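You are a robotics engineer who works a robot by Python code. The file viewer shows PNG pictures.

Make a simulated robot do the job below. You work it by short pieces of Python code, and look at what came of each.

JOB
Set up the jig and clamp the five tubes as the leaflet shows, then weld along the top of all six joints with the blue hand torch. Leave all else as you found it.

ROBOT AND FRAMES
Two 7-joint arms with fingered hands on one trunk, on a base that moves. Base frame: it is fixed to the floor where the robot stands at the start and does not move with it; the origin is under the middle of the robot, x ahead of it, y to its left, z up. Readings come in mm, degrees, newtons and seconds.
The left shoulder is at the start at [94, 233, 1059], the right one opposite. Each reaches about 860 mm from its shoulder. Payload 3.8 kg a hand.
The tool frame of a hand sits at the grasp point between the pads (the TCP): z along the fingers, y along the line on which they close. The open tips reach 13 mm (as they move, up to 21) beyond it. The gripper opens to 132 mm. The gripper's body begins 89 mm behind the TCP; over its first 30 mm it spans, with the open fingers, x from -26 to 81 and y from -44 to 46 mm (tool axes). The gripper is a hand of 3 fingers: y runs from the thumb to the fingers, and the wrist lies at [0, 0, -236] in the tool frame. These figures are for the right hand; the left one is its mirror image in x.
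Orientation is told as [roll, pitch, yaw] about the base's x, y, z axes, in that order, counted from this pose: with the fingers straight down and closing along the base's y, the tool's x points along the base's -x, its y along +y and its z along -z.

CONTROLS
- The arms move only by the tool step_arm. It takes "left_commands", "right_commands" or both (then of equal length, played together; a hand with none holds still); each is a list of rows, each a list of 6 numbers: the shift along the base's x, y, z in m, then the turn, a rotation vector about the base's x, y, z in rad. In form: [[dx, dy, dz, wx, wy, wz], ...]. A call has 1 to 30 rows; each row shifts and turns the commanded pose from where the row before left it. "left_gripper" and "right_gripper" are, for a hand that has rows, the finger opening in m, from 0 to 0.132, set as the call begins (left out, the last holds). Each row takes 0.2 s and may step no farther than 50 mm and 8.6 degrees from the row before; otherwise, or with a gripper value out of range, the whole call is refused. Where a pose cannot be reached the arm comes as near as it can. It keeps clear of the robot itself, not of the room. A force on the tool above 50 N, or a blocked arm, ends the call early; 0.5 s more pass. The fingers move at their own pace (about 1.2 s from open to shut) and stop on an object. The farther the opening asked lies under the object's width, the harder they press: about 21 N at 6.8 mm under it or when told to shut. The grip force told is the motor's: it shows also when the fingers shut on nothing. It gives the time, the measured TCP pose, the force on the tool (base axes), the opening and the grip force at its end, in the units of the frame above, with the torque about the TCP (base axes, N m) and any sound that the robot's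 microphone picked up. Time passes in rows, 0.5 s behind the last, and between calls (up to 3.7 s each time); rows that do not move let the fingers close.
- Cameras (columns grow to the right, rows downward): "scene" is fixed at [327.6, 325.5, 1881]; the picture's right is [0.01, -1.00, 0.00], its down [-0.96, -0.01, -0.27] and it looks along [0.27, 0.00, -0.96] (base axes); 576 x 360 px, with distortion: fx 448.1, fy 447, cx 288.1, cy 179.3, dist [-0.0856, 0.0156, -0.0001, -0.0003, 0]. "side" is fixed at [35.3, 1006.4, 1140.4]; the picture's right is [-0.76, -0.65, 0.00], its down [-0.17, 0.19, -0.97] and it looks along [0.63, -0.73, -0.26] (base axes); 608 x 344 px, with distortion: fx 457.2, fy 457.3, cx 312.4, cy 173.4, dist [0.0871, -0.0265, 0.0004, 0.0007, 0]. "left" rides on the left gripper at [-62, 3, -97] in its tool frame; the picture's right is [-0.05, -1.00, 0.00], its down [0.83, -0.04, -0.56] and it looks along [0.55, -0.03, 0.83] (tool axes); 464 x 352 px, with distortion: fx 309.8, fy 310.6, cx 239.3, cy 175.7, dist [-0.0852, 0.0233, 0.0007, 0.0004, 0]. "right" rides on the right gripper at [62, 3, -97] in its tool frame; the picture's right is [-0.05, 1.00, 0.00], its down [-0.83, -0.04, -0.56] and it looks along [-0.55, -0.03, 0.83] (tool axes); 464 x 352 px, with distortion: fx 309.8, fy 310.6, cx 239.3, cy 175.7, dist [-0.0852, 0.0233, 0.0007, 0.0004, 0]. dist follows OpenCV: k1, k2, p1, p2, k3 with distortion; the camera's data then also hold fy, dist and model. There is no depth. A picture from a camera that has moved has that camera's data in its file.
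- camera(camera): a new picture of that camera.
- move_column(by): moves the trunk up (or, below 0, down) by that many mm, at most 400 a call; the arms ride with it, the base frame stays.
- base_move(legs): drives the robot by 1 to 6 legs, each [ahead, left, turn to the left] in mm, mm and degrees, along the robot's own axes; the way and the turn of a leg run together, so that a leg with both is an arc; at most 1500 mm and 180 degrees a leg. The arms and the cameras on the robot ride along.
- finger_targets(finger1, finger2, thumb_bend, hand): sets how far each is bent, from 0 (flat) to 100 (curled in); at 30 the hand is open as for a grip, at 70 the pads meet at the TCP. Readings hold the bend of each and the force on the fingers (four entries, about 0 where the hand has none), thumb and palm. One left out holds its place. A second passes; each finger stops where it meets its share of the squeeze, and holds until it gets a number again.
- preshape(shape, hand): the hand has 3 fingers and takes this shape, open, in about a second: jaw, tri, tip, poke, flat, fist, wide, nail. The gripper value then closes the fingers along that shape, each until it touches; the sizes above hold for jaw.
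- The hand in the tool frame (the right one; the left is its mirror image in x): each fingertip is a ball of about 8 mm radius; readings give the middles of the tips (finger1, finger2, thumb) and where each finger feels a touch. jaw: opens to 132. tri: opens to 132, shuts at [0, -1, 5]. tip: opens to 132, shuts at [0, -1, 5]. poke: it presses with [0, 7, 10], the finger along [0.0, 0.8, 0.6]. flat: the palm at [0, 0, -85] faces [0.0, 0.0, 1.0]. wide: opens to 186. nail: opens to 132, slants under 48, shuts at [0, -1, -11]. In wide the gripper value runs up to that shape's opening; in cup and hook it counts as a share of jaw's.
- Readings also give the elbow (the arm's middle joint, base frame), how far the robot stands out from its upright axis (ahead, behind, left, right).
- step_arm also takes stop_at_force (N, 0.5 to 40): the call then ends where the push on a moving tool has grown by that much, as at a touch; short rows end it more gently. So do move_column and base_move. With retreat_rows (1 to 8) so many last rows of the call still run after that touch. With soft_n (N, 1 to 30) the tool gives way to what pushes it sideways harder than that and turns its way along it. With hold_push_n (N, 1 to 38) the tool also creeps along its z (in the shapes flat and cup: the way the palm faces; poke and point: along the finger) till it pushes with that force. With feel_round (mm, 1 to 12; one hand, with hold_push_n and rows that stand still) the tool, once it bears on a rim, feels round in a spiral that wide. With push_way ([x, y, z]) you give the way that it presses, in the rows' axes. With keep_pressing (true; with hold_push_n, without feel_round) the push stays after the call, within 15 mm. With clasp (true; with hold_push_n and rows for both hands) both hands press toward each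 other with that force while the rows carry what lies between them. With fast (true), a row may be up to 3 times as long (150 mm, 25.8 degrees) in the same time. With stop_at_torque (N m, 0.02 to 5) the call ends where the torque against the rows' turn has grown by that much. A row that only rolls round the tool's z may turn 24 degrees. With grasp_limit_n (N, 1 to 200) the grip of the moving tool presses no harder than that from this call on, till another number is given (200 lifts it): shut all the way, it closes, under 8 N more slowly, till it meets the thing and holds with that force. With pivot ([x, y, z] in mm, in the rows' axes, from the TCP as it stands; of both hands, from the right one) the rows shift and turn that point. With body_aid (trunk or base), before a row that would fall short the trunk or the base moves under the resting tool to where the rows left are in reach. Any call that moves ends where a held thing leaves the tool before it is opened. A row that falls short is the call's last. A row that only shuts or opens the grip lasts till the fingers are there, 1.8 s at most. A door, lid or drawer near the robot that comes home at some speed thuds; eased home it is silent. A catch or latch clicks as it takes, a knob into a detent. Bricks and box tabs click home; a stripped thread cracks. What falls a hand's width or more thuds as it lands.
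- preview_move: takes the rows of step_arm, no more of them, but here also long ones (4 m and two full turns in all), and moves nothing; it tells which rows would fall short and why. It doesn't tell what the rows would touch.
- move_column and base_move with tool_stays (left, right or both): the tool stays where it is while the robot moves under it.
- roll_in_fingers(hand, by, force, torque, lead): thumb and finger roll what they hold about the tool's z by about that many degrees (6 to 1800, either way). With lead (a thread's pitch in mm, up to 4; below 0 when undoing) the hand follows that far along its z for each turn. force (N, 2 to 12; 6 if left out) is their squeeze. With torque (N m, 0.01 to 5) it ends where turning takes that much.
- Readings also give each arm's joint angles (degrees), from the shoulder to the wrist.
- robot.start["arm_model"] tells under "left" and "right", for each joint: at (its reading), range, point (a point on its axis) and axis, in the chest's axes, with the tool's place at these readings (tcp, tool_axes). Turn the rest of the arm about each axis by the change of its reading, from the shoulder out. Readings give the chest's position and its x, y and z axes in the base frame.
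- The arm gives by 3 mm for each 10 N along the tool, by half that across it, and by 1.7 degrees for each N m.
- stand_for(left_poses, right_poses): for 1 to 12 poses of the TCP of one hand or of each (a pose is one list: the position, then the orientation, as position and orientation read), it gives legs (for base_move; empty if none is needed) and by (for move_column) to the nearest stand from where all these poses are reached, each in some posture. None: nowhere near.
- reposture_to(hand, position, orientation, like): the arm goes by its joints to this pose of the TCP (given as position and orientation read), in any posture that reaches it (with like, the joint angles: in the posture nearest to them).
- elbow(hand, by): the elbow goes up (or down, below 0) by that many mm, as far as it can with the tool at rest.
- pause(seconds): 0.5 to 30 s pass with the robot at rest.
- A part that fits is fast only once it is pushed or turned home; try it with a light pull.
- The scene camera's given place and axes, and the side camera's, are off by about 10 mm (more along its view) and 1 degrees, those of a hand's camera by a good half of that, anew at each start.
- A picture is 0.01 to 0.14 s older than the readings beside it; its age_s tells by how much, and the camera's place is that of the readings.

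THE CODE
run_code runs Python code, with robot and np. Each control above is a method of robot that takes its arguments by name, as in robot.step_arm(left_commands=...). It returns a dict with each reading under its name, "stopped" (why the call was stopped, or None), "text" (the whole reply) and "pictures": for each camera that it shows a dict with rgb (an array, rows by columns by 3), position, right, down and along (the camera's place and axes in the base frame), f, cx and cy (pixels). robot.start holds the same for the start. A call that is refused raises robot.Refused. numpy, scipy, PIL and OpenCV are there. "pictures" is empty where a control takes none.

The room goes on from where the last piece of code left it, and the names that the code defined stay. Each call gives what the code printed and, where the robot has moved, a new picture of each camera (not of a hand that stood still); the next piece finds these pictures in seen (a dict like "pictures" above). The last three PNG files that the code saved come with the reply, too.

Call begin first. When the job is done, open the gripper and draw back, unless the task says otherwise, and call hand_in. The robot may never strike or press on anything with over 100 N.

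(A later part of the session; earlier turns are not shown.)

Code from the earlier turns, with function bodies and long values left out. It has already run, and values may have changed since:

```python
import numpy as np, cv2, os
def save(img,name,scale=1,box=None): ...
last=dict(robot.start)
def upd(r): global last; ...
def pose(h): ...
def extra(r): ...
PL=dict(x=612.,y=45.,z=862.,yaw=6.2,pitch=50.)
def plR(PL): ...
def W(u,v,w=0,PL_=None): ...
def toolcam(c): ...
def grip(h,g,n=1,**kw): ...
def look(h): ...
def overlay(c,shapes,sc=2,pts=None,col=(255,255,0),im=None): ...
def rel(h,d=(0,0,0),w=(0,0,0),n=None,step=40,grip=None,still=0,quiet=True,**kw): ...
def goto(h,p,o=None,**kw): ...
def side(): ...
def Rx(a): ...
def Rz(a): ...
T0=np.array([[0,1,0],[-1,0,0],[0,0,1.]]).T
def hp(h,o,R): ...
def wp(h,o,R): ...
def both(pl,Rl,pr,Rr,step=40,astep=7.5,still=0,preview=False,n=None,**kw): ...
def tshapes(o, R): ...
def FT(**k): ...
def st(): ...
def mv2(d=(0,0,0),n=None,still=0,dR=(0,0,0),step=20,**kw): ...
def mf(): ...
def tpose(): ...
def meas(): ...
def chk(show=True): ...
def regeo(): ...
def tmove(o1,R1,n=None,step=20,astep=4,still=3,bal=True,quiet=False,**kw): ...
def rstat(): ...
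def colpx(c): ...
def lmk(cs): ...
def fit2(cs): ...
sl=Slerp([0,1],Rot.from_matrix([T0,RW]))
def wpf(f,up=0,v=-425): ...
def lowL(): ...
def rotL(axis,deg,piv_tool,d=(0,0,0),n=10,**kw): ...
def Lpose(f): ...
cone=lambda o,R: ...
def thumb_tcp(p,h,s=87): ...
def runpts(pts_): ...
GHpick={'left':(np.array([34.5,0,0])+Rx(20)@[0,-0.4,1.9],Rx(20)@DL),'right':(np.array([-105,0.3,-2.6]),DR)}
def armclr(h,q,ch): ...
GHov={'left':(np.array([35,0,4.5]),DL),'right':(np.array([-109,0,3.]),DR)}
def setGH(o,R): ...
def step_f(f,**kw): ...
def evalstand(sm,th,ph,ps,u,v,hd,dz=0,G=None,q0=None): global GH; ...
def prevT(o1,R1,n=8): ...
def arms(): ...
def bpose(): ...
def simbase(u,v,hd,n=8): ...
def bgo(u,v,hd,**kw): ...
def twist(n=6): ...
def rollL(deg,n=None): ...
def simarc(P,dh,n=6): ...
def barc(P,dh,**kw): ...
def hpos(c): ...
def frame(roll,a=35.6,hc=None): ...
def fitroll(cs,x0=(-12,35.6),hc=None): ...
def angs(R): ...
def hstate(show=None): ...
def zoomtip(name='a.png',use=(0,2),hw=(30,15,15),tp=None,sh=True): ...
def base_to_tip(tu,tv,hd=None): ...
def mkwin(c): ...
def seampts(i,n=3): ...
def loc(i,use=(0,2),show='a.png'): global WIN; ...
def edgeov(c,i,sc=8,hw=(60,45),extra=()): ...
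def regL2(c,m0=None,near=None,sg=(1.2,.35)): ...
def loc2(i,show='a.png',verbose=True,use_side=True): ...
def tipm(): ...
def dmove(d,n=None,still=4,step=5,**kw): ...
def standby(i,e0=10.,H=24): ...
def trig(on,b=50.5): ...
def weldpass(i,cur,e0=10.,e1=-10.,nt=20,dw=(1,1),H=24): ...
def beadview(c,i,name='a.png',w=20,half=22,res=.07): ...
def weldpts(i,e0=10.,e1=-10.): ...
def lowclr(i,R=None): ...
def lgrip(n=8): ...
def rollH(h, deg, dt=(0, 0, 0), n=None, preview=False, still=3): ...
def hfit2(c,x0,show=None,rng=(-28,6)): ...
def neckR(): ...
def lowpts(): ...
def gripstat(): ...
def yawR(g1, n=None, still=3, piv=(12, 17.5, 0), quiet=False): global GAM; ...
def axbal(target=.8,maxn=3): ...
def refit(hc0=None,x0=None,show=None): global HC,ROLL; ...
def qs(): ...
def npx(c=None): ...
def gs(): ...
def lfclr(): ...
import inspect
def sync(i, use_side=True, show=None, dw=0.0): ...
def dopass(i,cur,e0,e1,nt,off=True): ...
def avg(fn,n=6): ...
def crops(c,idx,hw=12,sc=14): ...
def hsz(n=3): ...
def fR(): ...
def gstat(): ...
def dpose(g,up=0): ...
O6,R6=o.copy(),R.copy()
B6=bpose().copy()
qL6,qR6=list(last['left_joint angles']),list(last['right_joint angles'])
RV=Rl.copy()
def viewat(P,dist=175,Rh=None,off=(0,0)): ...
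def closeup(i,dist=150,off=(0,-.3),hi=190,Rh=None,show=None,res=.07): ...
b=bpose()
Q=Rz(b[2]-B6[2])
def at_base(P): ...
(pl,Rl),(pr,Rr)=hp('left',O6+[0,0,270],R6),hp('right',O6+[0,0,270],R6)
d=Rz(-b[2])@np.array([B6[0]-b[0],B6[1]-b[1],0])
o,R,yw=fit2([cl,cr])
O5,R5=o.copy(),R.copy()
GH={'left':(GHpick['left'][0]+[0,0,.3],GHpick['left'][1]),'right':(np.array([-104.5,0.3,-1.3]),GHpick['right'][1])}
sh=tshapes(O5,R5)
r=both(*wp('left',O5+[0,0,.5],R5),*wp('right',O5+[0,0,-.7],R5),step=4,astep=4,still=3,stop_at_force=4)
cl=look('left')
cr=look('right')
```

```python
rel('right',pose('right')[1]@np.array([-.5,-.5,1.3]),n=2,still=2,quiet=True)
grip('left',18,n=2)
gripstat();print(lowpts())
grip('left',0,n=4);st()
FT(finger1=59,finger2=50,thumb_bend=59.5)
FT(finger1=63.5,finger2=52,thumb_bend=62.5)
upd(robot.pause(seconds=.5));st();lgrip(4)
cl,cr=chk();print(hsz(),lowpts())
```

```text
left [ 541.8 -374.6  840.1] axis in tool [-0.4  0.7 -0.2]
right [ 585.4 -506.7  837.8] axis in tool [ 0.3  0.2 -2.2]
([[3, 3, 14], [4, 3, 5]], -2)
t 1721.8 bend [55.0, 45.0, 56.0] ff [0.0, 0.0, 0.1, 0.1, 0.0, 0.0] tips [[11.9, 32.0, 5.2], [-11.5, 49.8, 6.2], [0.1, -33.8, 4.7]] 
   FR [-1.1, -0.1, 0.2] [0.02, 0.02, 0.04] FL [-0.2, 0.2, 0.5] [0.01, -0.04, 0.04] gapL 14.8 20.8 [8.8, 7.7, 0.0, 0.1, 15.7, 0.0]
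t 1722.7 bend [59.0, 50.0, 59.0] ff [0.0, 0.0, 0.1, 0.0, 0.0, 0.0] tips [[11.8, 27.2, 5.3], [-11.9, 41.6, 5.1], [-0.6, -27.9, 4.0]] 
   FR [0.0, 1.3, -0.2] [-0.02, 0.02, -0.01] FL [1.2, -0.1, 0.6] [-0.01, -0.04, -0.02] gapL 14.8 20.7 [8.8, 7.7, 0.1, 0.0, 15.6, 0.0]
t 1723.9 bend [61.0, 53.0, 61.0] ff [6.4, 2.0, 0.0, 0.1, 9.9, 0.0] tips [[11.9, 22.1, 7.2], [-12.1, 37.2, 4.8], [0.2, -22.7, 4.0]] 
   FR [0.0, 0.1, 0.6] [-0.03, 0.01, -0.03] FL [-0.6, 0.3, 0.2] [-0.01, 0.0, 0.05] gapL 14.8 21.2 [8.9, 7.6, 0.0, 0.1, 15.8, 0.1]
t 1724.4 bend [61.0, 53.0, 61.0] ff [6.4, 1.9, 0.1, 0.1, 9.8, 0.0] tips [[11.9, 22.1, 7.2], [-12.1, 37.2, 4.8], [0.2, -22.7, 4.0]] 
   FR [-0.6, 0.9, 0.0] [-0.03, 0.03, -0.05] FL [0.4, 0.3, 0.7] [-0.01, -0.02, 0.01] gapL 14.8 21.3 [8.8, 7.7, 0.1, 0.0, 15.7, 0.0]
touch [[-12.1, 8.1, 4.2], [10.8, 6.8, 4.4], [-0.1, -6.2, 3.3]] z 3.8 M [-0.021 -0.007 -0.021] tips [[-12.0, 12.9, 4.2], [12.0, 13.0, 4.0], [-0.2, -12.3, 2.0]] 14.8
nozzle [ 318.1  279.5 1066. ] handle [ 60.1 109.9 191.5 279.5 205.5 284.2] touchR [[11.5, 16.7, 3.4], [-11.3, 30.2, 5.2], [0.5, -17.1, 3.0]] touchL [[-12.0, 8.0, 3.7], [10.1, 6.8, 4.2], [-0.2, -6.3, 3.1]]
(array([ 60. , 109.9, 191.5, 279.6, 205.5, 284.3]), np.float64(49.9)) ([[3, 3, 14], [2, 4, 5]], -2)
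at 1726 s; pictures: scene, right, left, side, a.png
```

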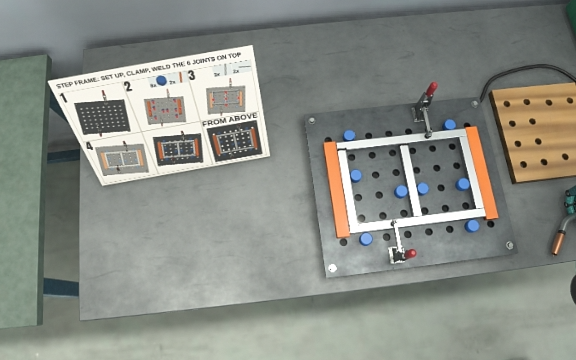

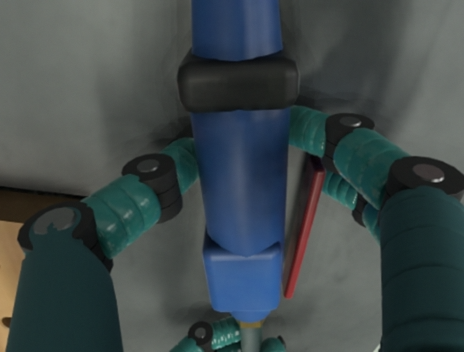

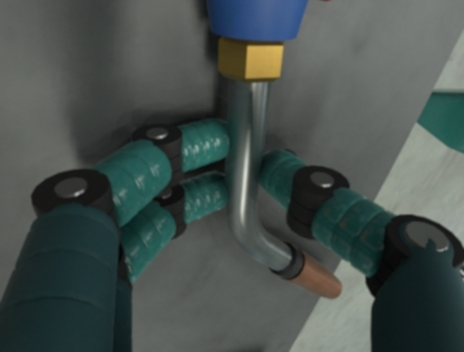

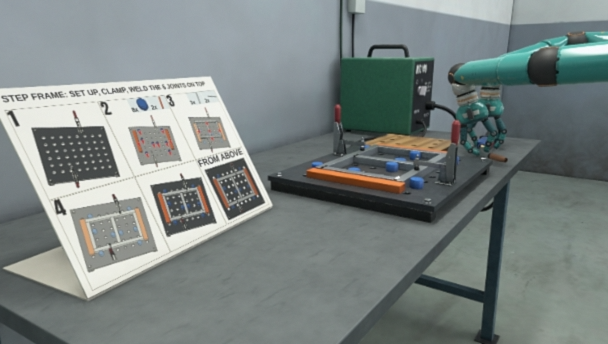

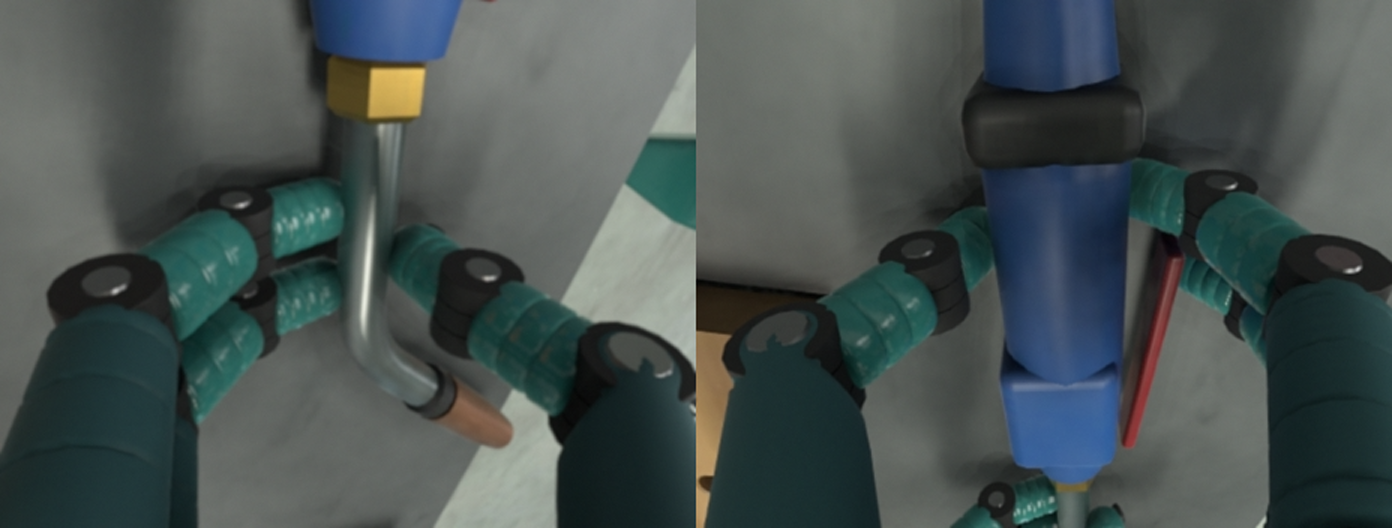

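```python
GAM=0.;GH=dict(GH);setGH(O5,R5)
yawR(-4);upd(robot.pause(seconds=1.5));rstat();print(hsz(),last['right_bend'])
mv2([0,0,15],n=6,still=4);rstat();regeo();lgrip(3);print(hsz(),last['right_bend'],lowpts())
cl,cr=chk()
```

```text
yaw -4 click False None  ffR [7.0, 1.7, 0.0, 0.1, 11.0]
FL [ 1.   1.4 -0.1] FR [-2.4 -1.3 -0.1] ML(tool) [-0.01  0.   -0.04] ff [7.0, 1.7, 0.0, 0.1, 11.0] [8.6, 7.2, 0.0, 0.0, 16.9] gapL 14.3 touch [[11.5, 16.6, 3.6], [-10.0, 29.8, 5.3], [-0.2, -17.2, 3.5]]
FL [ 1.2  1.5 -0.2] FR [-2.6 -1.6  0.1] ML(tool) [ 0.01 -0.02 -0.04] ff [7.2, 1.6, 0.1, 0.0, 10.9] [8.6, 7.3, 0.0, 0.0, 17.0] gapL 14.3 touch [[12.7, 17.5, 3.5], [-10.4, 29.7, 5.2], [-0.8, -16.3, 1.8]]
(array([ 59.1, 109.3, 199.7, 287.8, 200.5, 279.5]), np.float64(50.2)) [61.0, 53.0, 61.0]
FL [ 1.8  1.4 -1.9] FR [-3.3 -1.  -3.9] ML(tool) [-0.02  0.04 -0.02] ff [7.9, 1.8, 0.1, 0.1, 10.6] [8.7, 7.4, 0.0, 0.1, 16.2] gapL 14.2 touch [[12.1, 17.7, 4.4], [-10.4, 30.3, 5.3], [-0.5, -17.2, 2.7]]
[-103.881    0.874   -5.616]
touch [[-12.2, 7.6, 4.0], [10.9, 6.9, 4.0], [-0.1, -6.7, 3.3]] z 3.64 M [-0.001  0.005 -0.027] tips [[-11.7, 13.1, 5.1], [12.0, 13.0, 4.0], [0.3, -12.4, 2.8]] 14.2
(array([ 57.7, 107.8, 200.7, 288.4, 200.4, 279.7]), np.float64(50.1)) [61.0, 53.0, 61.0] ([[18, 19, 29], [15, 17, 18]], 16)
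nozzle [ 319.2  279.3 1058. ] handle [ 57.7 107.8 200.8 288.3 200.3 279.6] touchR [[12.6, 17.1, 3.2], [-9.9, 30.1, 5.3], [0.3, -16.8, 2.6]] touchL [[-11.9, 7.8, 3.6], [11.2, 7.0, 3.6], [-0.2, -6.2, 2.7]]
at 1733 s; pictures: scene, right, left, side, a.png
```

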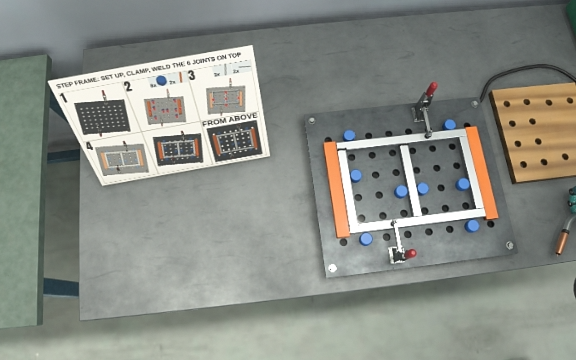

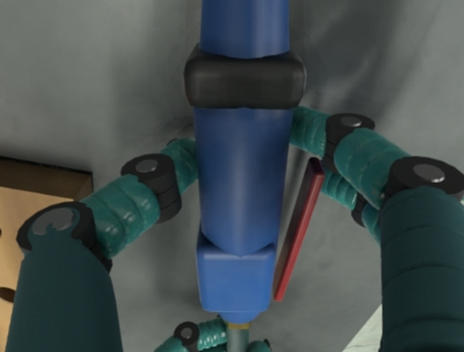

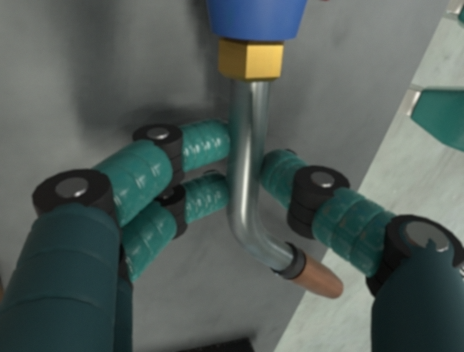

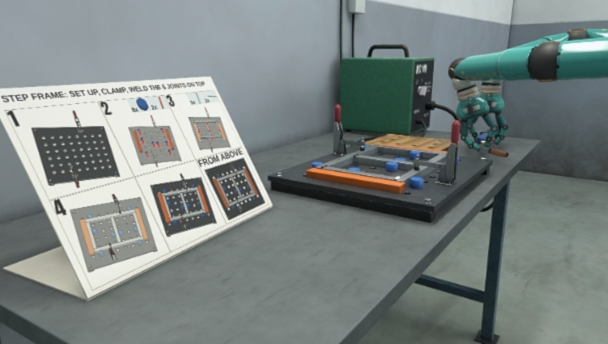

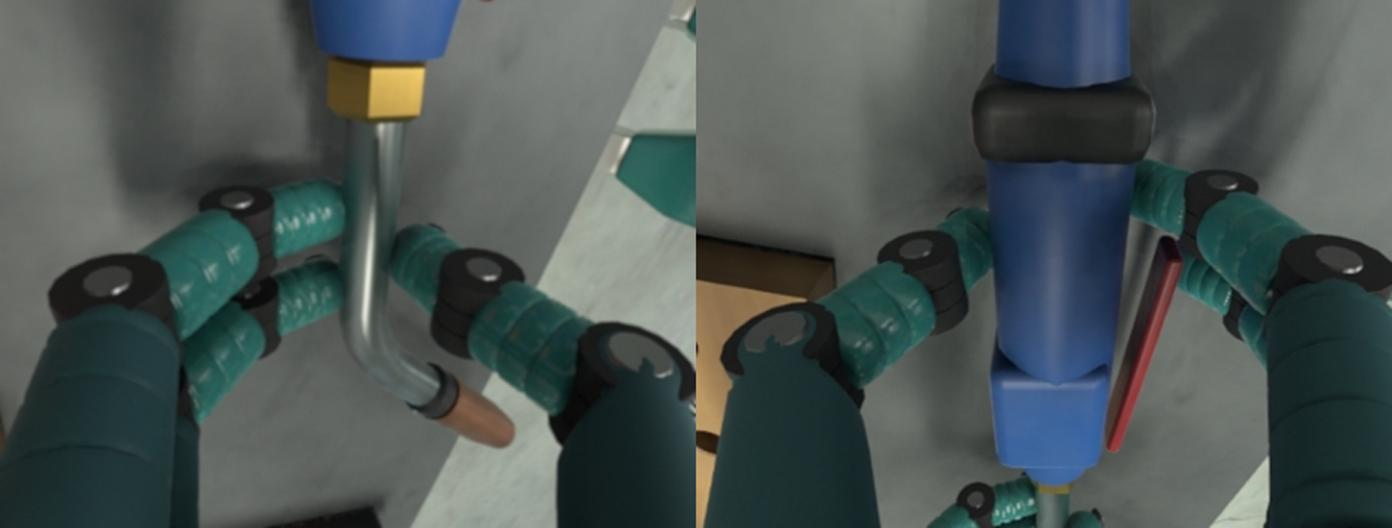

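```python
print(angs(sl(0).as_matrix()),angs(sl(1).as_matrix()),wpf(.1)[0],wpf(.8)[0],tpose()[0])
axbal(target=-.5)
for f in (0.1,0.25,0.4):
    o1,R1=wpf(f,v=-435);r=tmove(o1,R1,step=8,astep=2);gstat()
    if r['stopped']:break
cl,cr=chk();arms()
```

```text
[ 37.  90. -37.] [56. 12.  0.] [-132.5   -425.      15.997] [-101.    -425.     128.659] [-122.301 -442.273   -1.781]
FL [-0.4  1.5 -2.2] FR [-1.2 -0.9 -4. ] ML(tool) [-0.04 -0.03 -0.03] ff [7.9, 1.7, 0.0, 0.0, 10.8] [8.4, 7.5, 0.0, 0.0, 16.2] gapL 14.2 touch [[12.5, 17.3, 4.1], [-10.0, 29.6, 5.8], [-0.5, -17.0, 3.1]]
o [-132.6 -435.8   17.5] tip [-213.9 -299.8   -0.9] rel [-0.1 -0.3  1.3] FL [ 1.2  1.9 -0.9] FR [-1.7 -0.9 -5.6] sum [ 0.  -1.  -6.5] None  [7.7, 1.7, 0.0, 0.0, 10.6] [8.7, 7.2, 0.0, 0.1, 16.9]
   npx [331.9 286.1] hsz (array([ 59.6, 109.6, 200. , 287.8, 200.5, 279.2]), np.float64(50.0)) FRtool [ 1.8 -0.8  5.6] bend [61.0, 53.0, 61.0] touchL [4.3 4.6 3.5]
o [-125.3 -434.7   41.4] tip [-216.7 -313.1   -6.4] rel [0.7 0.8 1.6] FL [ 0.6  1.1 -0.8] FR [ 0.1  1.5 -6.4] sum [-0.2 -0.8 -7.6] None  [8.2, 1.8, 0.0, 0.1, 8.9] [8.6, 7.5, 0.0, 0.1, 16.8]
   npx [331.2 287.9] hsz (array([ 59.1, 108.9, 203.3, 290.7, 200.7, 279. ]), np.float64(49.8)) FRtool [-0.2  1.5  6.4] bend [61.0, 53.0, 61.0] touchL [4.1 3.7 2.4]
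o [-119.5 -434.9   67.3] tip [-213.1 -330.5   -8.8] rel [ 0.2 -0.8  1.6] FL [ 0.5  0.9 -0.3] FR [ 1.2  2.8 -6.5] sum [ 0.1 -0.9 -7.9] None  [8.7, 1.9, 0.0, 0.0, 7.9] [8.6, 7.6, 0.0, 0.0, 17.0]
   npx [330.6 287.4] hsz (array([ 59.2, 108.8, 206.8, 293.9, 202.1, 280.3]), np.float64(49.6)) FRtool [-1.4  2.7  6.6] bend [60.0, 53.0, 61.0] touchL [4.1 3.8 2.9]
nozzle [ 317.3  279.6 1043. ] handle [ 59.2 108.9 206.9 293.9 202.  280.4] touchR [[12.4, 18.9, 5.2], [-9.6, 29.9, 5.5], [-0.4, -16.1, 3.4]] touchL [[-11.9, 6.9, 4.1], [10.6, 7.3, 3.8], [-0.2, -7.3, 2.9]]
   qL [102.4, 54.5, -71.9, 95.5, 89.5, -69.6, 79.1] qR [126.2, 44.0, -97.4, 96.4, 75.2, -76.9, -119.7] armclr [192, 493] elbows [-336.  -87.  279.] [-312. -759.  380.] clr [338. 455. 367.]
at 1743 s; pictures: scene, right, left, side, a.png
```

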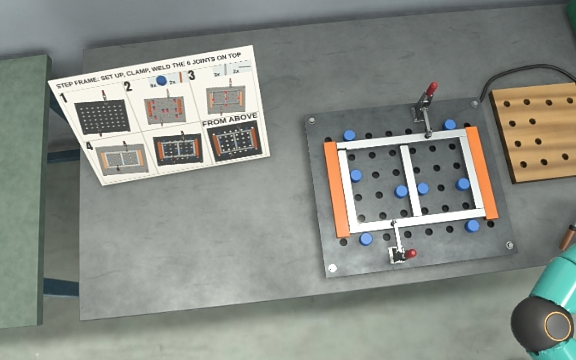

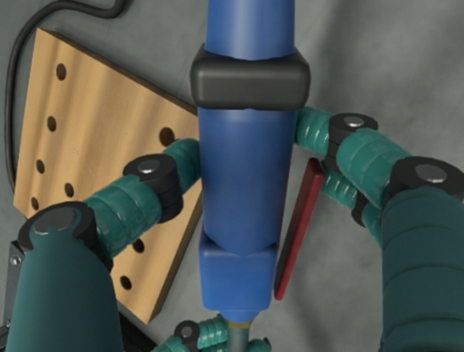

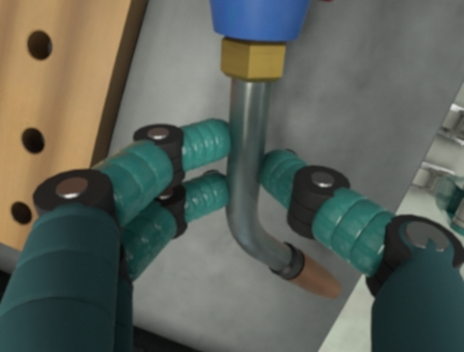

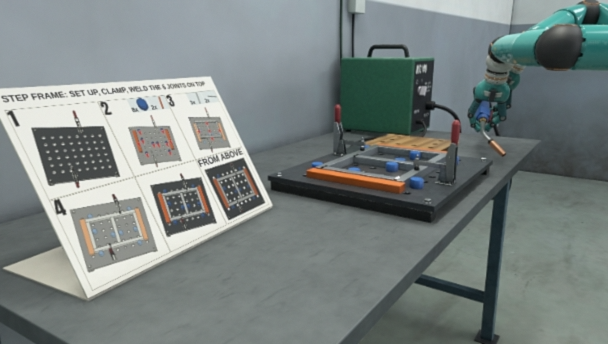

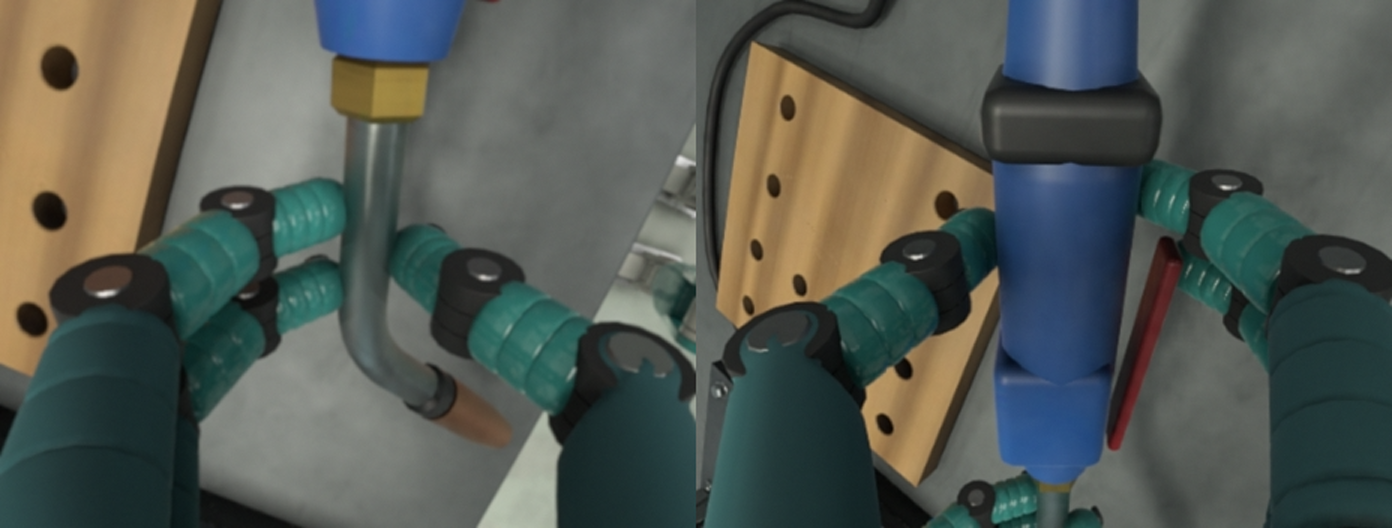

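```python
for f in (0.55,0.7,0.8):
    o1,R1=wpf(f,v=-435,up=10);r=tmove(o1,R1,step=8,astep=1.5);gstat()
    if r['stopped']:break
cl,cr=chk();arms();twist(3);print(angs(tpose()[1]))
```

```text
o [-114.7 -435.1   88.3] tip [-206.2 -342.6   -4. ] rel [-0.3  1.1  3.3] FL [ 0.5  0.9 -0.2] FR [ 1.9  3.4 -6.1] sum [ 0.1 -0.9 -7.9] stopped in row 7 (right hand): the held thing left the tool; the commanded pose is now the measured one stopped in row 7 (right hand): the held thing left the tool; the commanded pose is now the measured one [0.1, 0.0, 0.1, 0.1, 0.0] [0.0, 0.0, 0.1, 0.0, 0.0]
   npx [333.7 296. ] hsz (array([ 80.7,  94.4, 181.7, 288.8, 215.4, 292.6]), np.float64(13.7)) FRtool [-2.1  3.2  6.1] bend [65.0, 51.0, 63.0] touchL [4.1 3.8 2.9]
nozzle [331.5 280.9 860. ] handle [ 34.9 104.8 184.1 280.5 215.5 291.3] touchR [[12.4, 18.9, 5.2], [-9.6, 29.9, 5.5], [-0.4, -16.1, 3.4]] touchL [[-11.9, 6.9, 4.1], [10.6, 7.3, 3.8], [-0.2, -7.3, 2.9]]
   qL [101.6, 57.8, -70.6, 102.1, 82.9, -65.3, 87.7] qR [129.1, 44.2, -98.0, 99.4, 70.1, -78.3, -120.1] armclr [190, 500] elbows [-344.  -69.  283.] [-318. -758.  391.] clr [340. 454. 374.]
twist L,R [0.021 0.003] sum 0.024 +- 0.013
[ 40.1  50.9 -16.3]
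at 1748 s; pictures: scene, right, left, side, a.png
```

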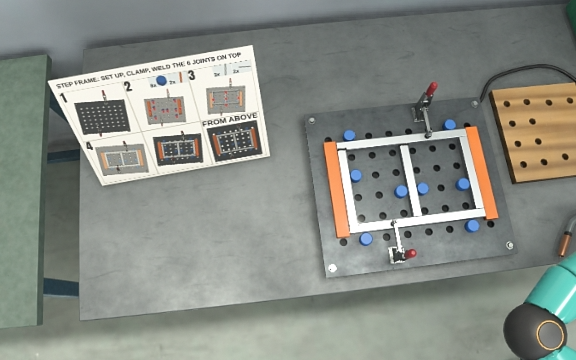

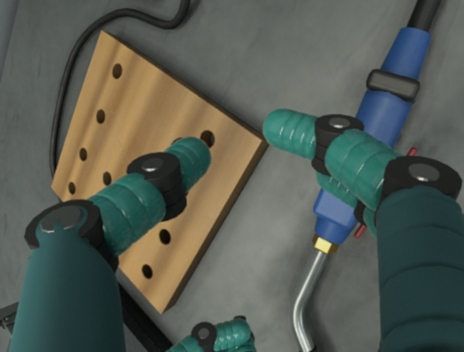

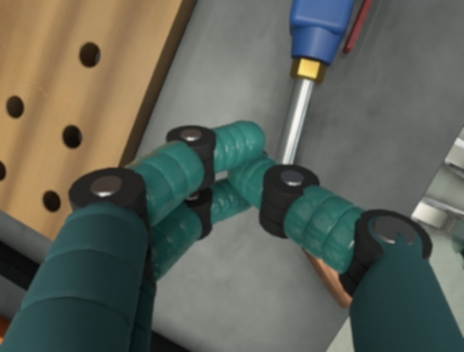

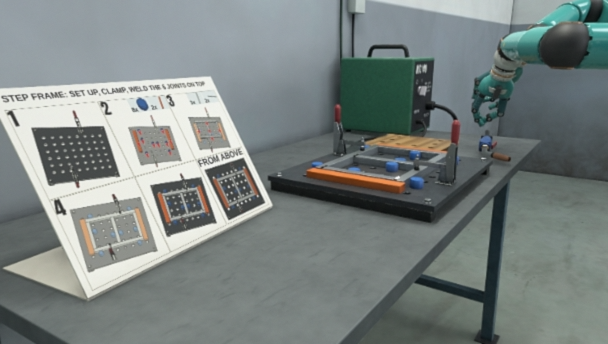

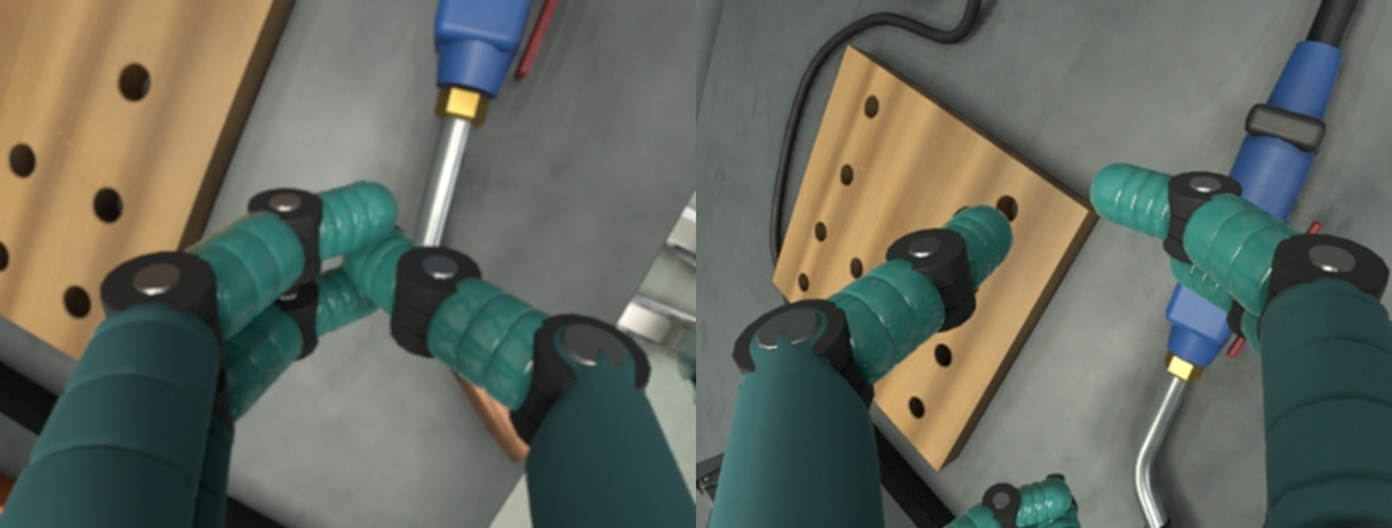

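```python
print(last['text'][:300])
o=np.array([-135,-440,-17.76]);R=Rz(8)@T0
GH=dict(GHov);both(*wp('left',o+[0,0,130],R),*wp('right',o+[0,0,130],R),step=15,astep=5,still=2,left_gripper=.06,right_gripper=.1)
both(*wp('left',o+[0,0,65],R),*wp('right',o+[0,0,65],R),step=15,still=2)
cl=look('left');cr=look('right');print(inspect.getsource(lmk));o,R,yw=fit2([cl,cr]);print(o,yw)
sh=tshapes(o,R);save(np.hstack([overlay(cl,sh,2),overlay(cr,sh,2)]),'a.png',1);arms()
```

```text
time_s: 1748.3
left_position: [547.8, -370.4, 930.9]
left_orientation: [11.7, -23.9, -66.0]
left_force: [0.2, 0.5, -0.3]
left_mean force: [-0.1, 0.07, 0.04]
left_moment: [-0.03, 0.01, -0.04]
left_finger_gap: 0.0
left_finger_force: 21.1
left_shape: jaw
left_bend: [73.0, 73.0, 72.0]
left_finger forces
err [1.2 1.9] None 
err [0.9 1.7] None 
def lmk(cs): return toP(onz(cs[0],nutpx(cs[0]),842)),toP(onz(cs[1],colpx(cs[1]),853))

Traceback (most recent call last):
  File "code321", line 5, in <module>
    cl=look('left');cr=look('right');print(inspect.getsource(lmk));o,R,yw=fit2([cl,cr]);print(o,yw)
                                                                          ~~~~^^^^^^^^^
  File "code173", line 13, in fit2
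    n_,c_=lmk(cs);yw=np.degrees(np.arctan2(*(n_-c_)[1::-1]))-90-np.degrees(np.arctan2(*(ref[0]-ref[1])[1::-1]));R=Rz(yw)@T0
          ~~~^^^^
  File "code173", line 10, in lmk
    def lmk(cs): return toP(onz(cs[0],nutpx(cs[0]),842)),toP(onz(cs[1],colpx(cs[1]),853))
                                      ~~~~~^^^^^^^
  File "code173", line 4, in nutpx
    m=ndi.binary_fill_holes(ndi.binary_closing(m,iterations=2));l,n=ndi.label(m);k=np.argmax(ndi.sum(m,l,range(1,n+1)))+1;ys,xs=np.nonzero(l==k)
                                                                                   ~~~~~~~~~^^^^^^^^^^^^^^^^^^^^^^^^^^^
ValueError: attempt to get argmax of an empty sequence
at 1752 s; pictures: scene, right, left, side
```

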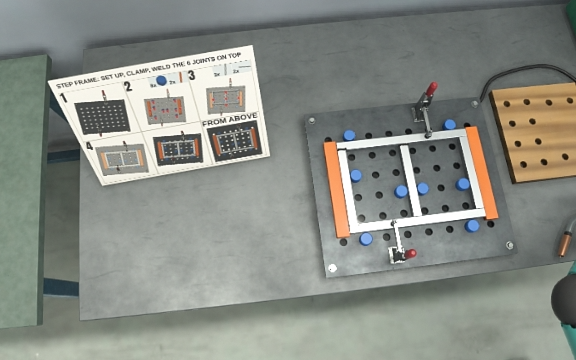

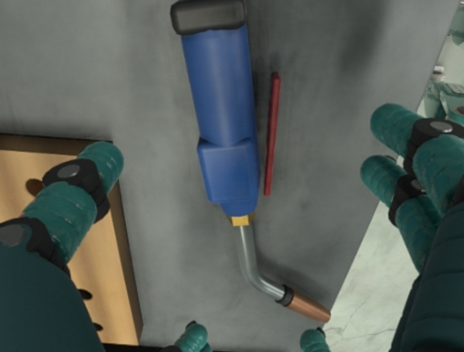

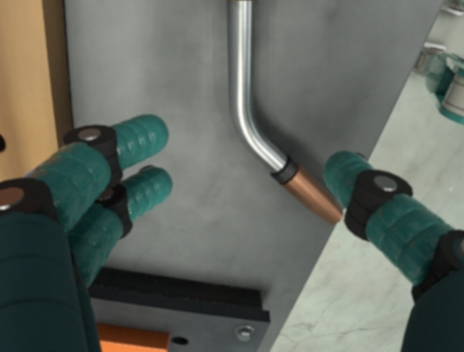

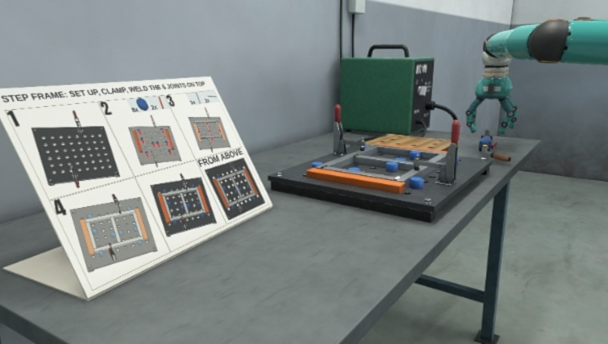

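```python
o=np.array([-130,-463,-17.76]);R=Rz(13)@T0
both(*wp('left',o+[0,0,65],R),*wp('right',o+[0,0,65],R),step=15,still=2)
cl=look('left');cr=look('right');o,R,yw=fit2([cl,cr]);print(o,yw)
sh=tshapes(o,R);save(np.hstack([overlay(cl,sh,2),overlay(cr,sh,2)]),'a.png',1);arms()
save(side()['rgb'],'b.png',5,box=(420,60,608,220))
```

```text
err [1.1 1.5] None 
[-126.443 -456.829  -17.76 ] 11.47987795247243
   qL [110.3, 38.2, -76.4, 76.9, 94.5, -88.9, 74.7] qR [115.0, 46.2, -88.4, 75.2, 102.4, -81.7, -139.9] armclr [246, 510] elbows [-302. -180.  291.] [-307. -788.  325.] clr [373. 496. 381.]
at 1753 s; pictures: scene, right, left, side, a.png, b.png
```

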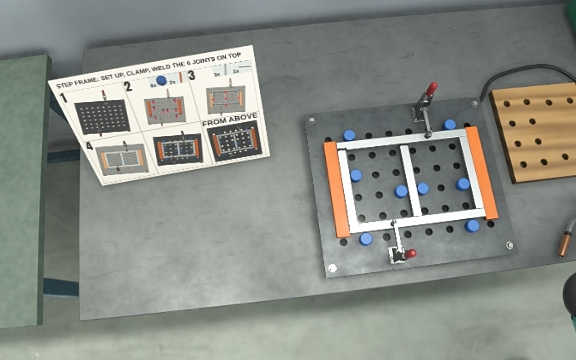

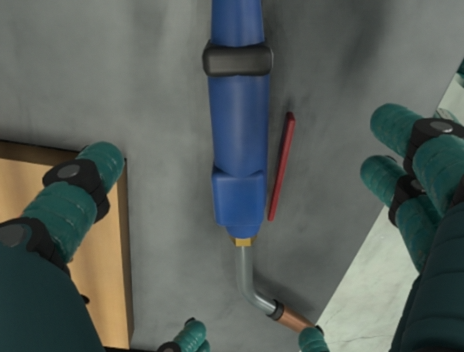

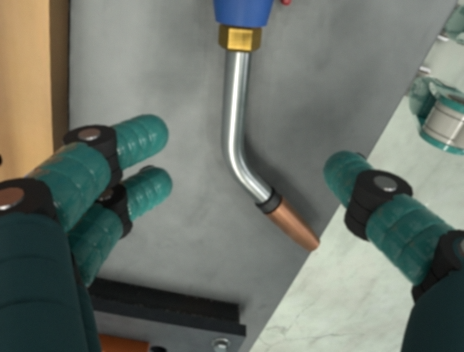

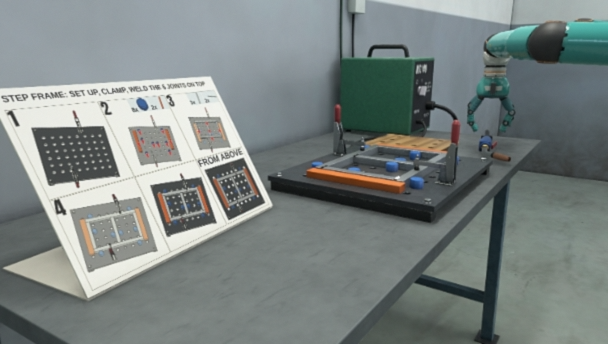

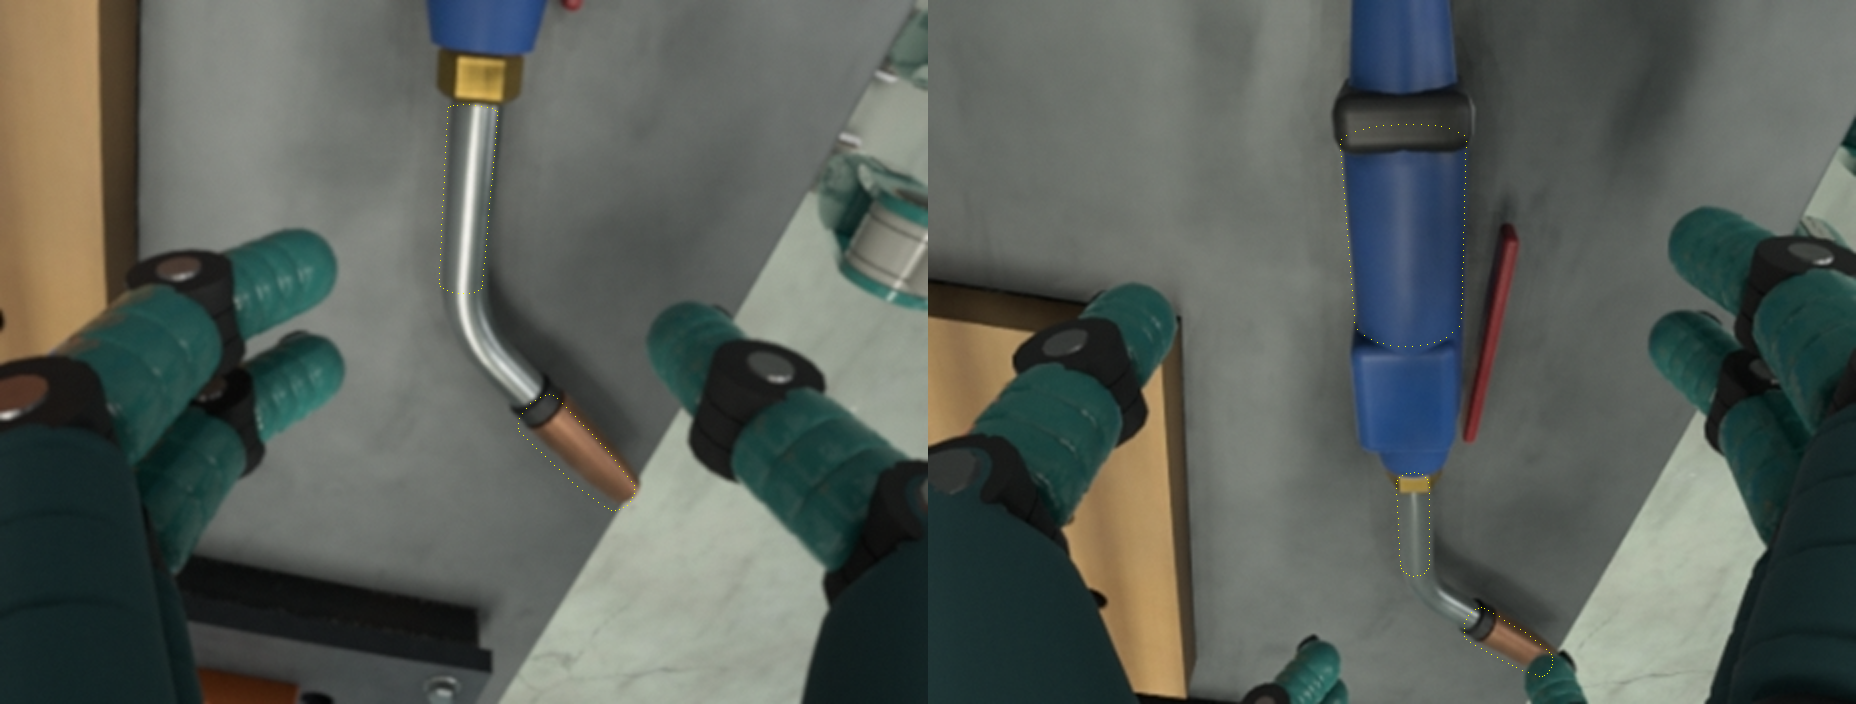

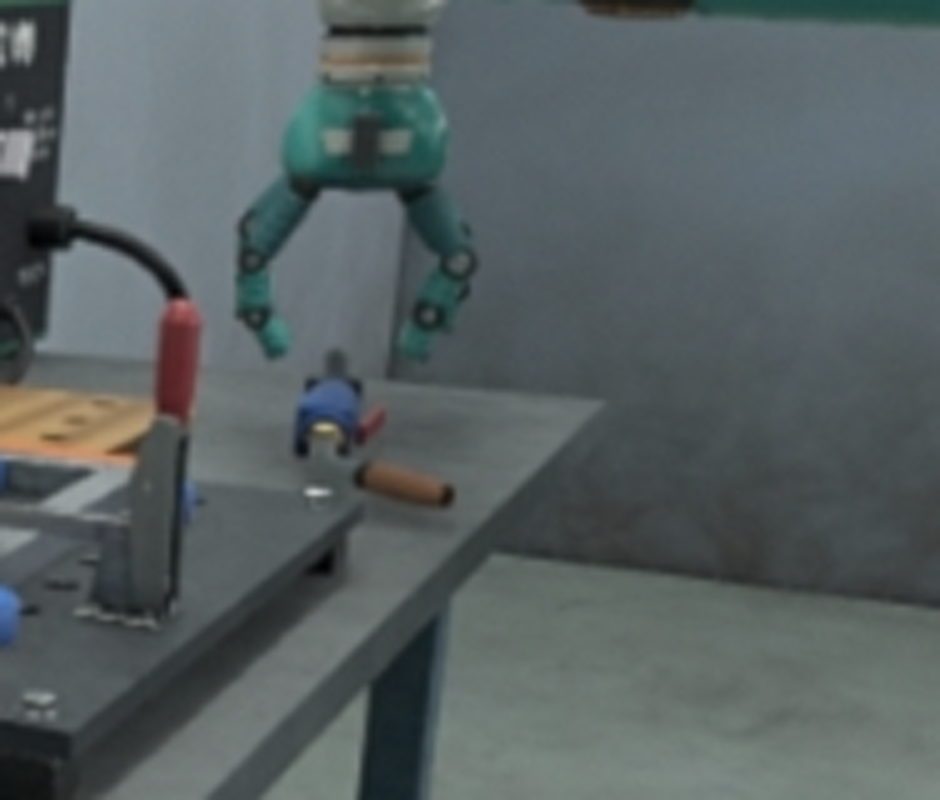

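```python
O5,R5=o.copy(),R.copy()
GH={'left':(GHpick['left'][0]+[0,0,.3],GHpick['left'][1]),'right':(np.array([-104.5,0.3,-1.6]),Rx(6)@GHpick['right'][1])}
grip('left',24,n=2)
FT(finger1=55,finger2=45,thumb_bend=55)
for upz in (30,10):
    up=np.array([0,0,upz]);r=both(*wp('left',O5+up,R5),*wp('right',O5+up,R5),step=10,astep=4,still=2)
r=both(*wp('left',O5+[0,0,1.5],R5),*wp('right',O5+[0,0,.3],R5),step=4,astep=4,still=3,stop_at_force=4)
gripstat();print(lowpts(),mf())
cl=look('left');cr=look('right');tl=toolcam(cl);tr=toolcam(cr)
sh=tshapes(O5,R5);save(np.hstack([overlay(cl,sh,2),overlay(cr,sh,2)]),'b.png',1)
```

```text
t 1755.5 bend [55.0, 44.0, 55.0] ff [0.1, 0.0, 0.1, 0.0, 0.1, 0.0] tips [[12.2, 32.2, 6.1], [-12.5, 49.9, 6.2], [0.2, -34.5, 3.7]] 
   FR [-0.5, 0.1, 0.7] [-0.02, -0.03, 0.05] FL [-0.5, 0.0, -0.2] [0.03, -0.01, -0.01] gapL 24.2 0.1 [0.0, 0.0, 0.0, 0.0, 0.0, 0.0]
err [1.6 0.9] None 
err [1.5 2.2] None 
err [1.8 2.4] None 
left [ 542.7 -388.8  844.2] axis in tool [-0.2 -1.1  4.9]
right [ 583.4 -519.5  838.4] axis in tool [ 2.4 -0.3 -1.6]
([[4, 3, 20], [7, 9, 2]], 1) (array([ 0.26,  0.25, -0.14]), array([ 0.08, -0.16, -0.08]))
at 1759 s; pictures: scene, right, left, side, b.png
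```

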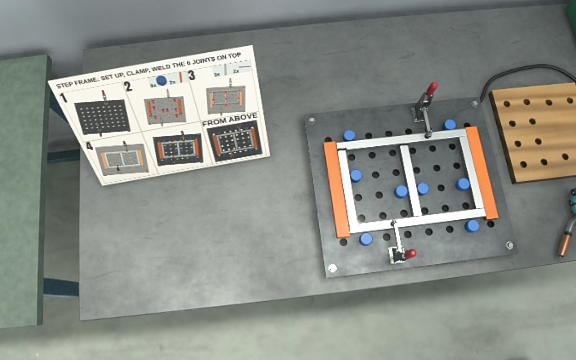

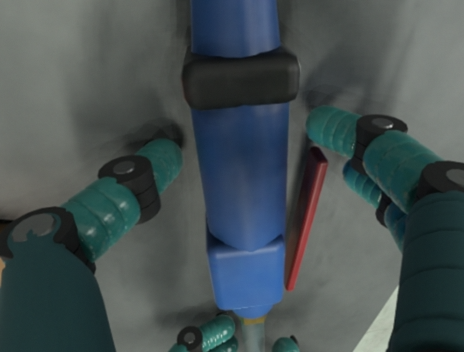

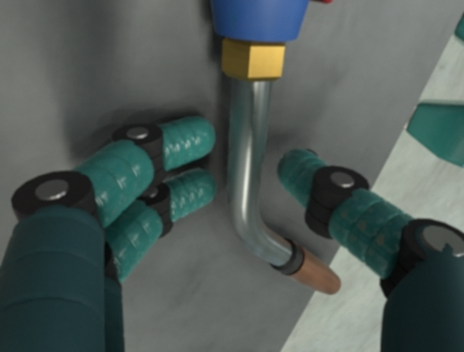

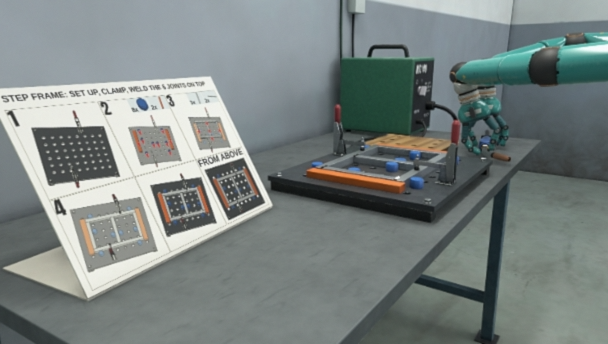

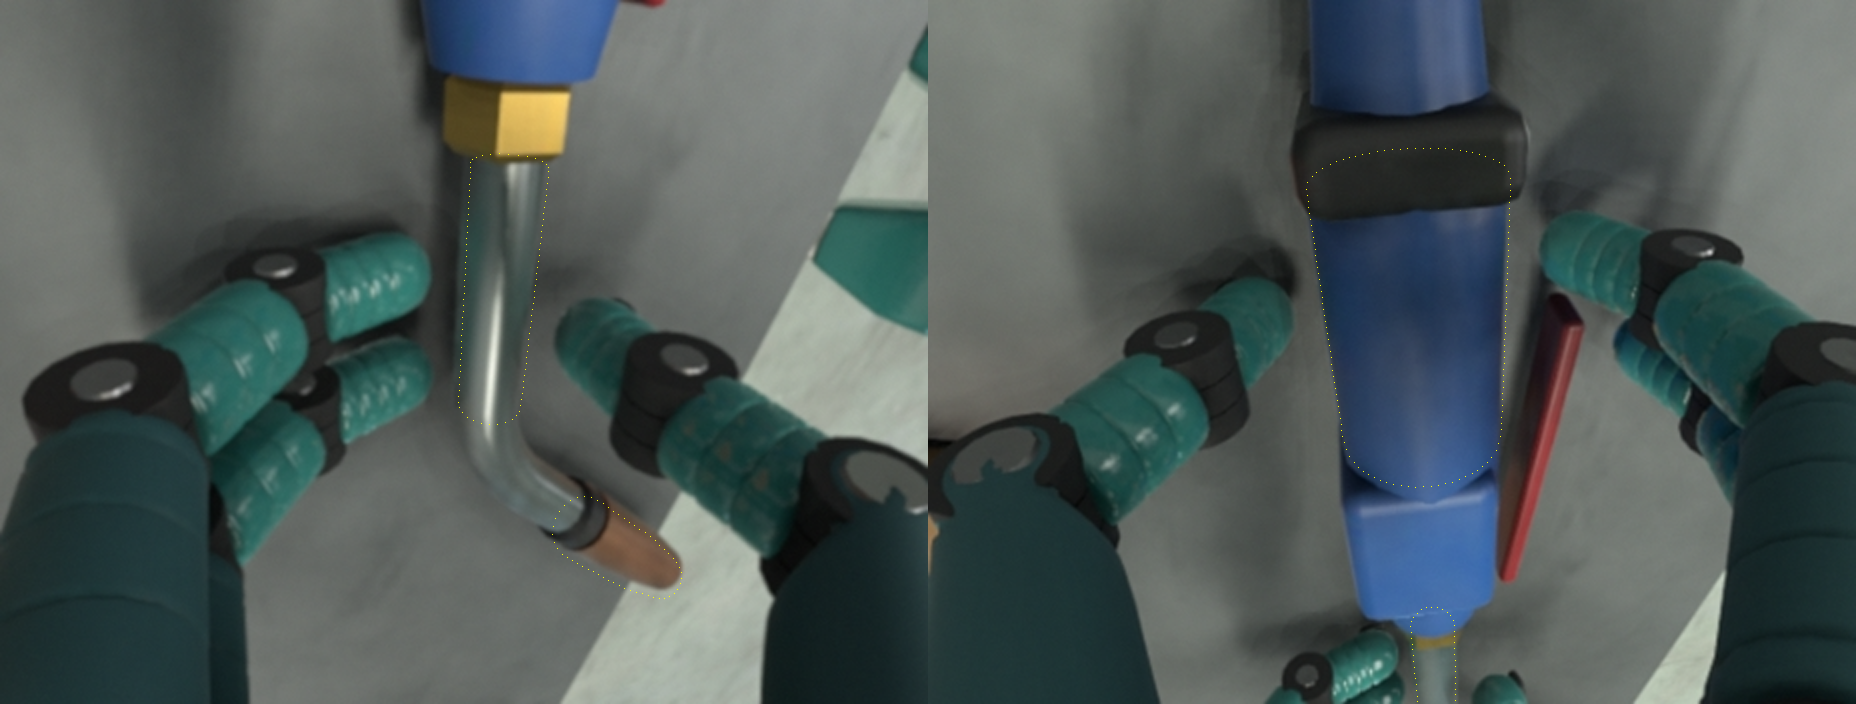

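```python
rel('right',pose('right')[1]@np.array([2.6,0,0.]),n=2,still=2,quiet=True)
grip('left',18,n=2);rel('left',pose('left')[1]@np.array([0,-1.,2.8]),n=2,still=2,quiet=True)
gripstat();print(lowpts(),mf())
grip('left',0,n=4);st()
FT(finger1=59,finger2=50,thumb_bend=59.5)
FT(finger1=63.5,finger2=51,thumb_bend=62.5)
upd(robot.pause(seconds=.5));st();lgrip(3)
GAM=0.;GH=dict(GH);setGH(O5,R5)
cl,cr=chk();print(hsz(),lowpts())
```

```text
left [ 540.2 -389.7  842. ] axis in tool [-0.2  0.7  1.9]
right [ 584.  -522.3  839.3] axis in tool [-0.5 -0.7 -0.8]
([[3, 3, 15], [8, 10, 3]], 0) (array([ 0.07,  0.18, -0.11]), array([-0.23,  0.01, -0.69]))
t 1764.4 bend [55.0, 44.0, 55.0] ff [0.1, 0.1, 0.1, 0.0, 0.0, 0.0] tips [[12.2, 32.2, 6.1], [-12.5, 49.9, 6.2], [0.5, -33.0, 4.1]] 
   FR [-0.3, -0.6, -0.3] [0.0, 0.0, 0.0] FL [0.2, -0.5, 0.0] [0.05, -0.04, -0.01] gapL 8.5 21.1 [10.0, 9.8, 0.1, 0.0, 18.9, 0.0]
t 1765.3 bend [59.0, 50.0, 59.0] ff [0.0, 0.0, 0.0, 0.0, 0.0, 0.1] tips [[11.5, 25.6, 5.8], [-12.2, 41.5, 6.4], [0.0, -28.6, 3.3]] 
   FR [0.1, -0.2, 0.3] [0.01, 0.02, -0.04] FL [0.7, 0.1, 0.8] [0.02, -0.04, 0.02] gapL 8.5 21.8 [10.1, 9.7, 0.1, 0.0, 19.0, 0.0]
t 1766.5 bend [61.0, 51.0, 61.0] ff [8.3, 0.2, 0.0, 0.0, 10.9, 0.1] tips [[11.7, 22.3, 5.1], [-11.9, 39.9, 5.8], [0.3, -23.6, 3.5]] 
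   FR [1.4, 1.2, -0.1] [-0.06, -0.01, -0.11] FL [-0.2, -0.7, 0.7] [0.0, 0.0, 0.01] gapL 8.5 21.1 [9.6, 9.5, 0.0, 0.0, 19.4, 0.0]
t 1767.0 bend [61.0, 51.0, 61.0] ff [8.2, 0.2, 0.0, 0.1, 11.0, 0.0] tips [[11.7, 22.3, 5.1], [-11.9, 39.9, 5.8], [0.3, -23.6, 3.5]] 
   FR [0.8, 0.3, -0.8] [-0.03, 0.01, -0.07] FL [-1.3, -0.8, -0.3] [0.03, -0.02, 0.02] gapL 8.5 20.8 [9.6, 9.5, 0.1, 0.0, 19.4, 0.0]
touch [[-12.0, 7.7, 4.1], [11.0, 8.0, 3.8], [0.3, -6.2, 4.3]] z 4.16 M [-0.038 -0.011  0.008] tips [[-11.9, 13.4, 3.9], [11.9, 13.1, 4.9], [-0.3, -11.6, 4.0]] 8.4
nozzle [ 315.7  280.6 1055. ] handle [ 67.1 114.9 192.5 277.9 206.8 285.6] touchR [[11.7, 16.4, 3.6], None, [0.5, -17.1, 3.3]] touchL [[-12.1, 7.9, 4.0], [11.4, 7.8, 4.1], [0.3, -6.4, 4.2]]
(array([ 67. , 114.9, 192.6, 277.9, 206.9, 285.6]), np.float64(47.9)) ([[6, 5, 14], [8, 9, 4]], 0)
at 1769 s; pictures: scene, right, left, side, a.png
```

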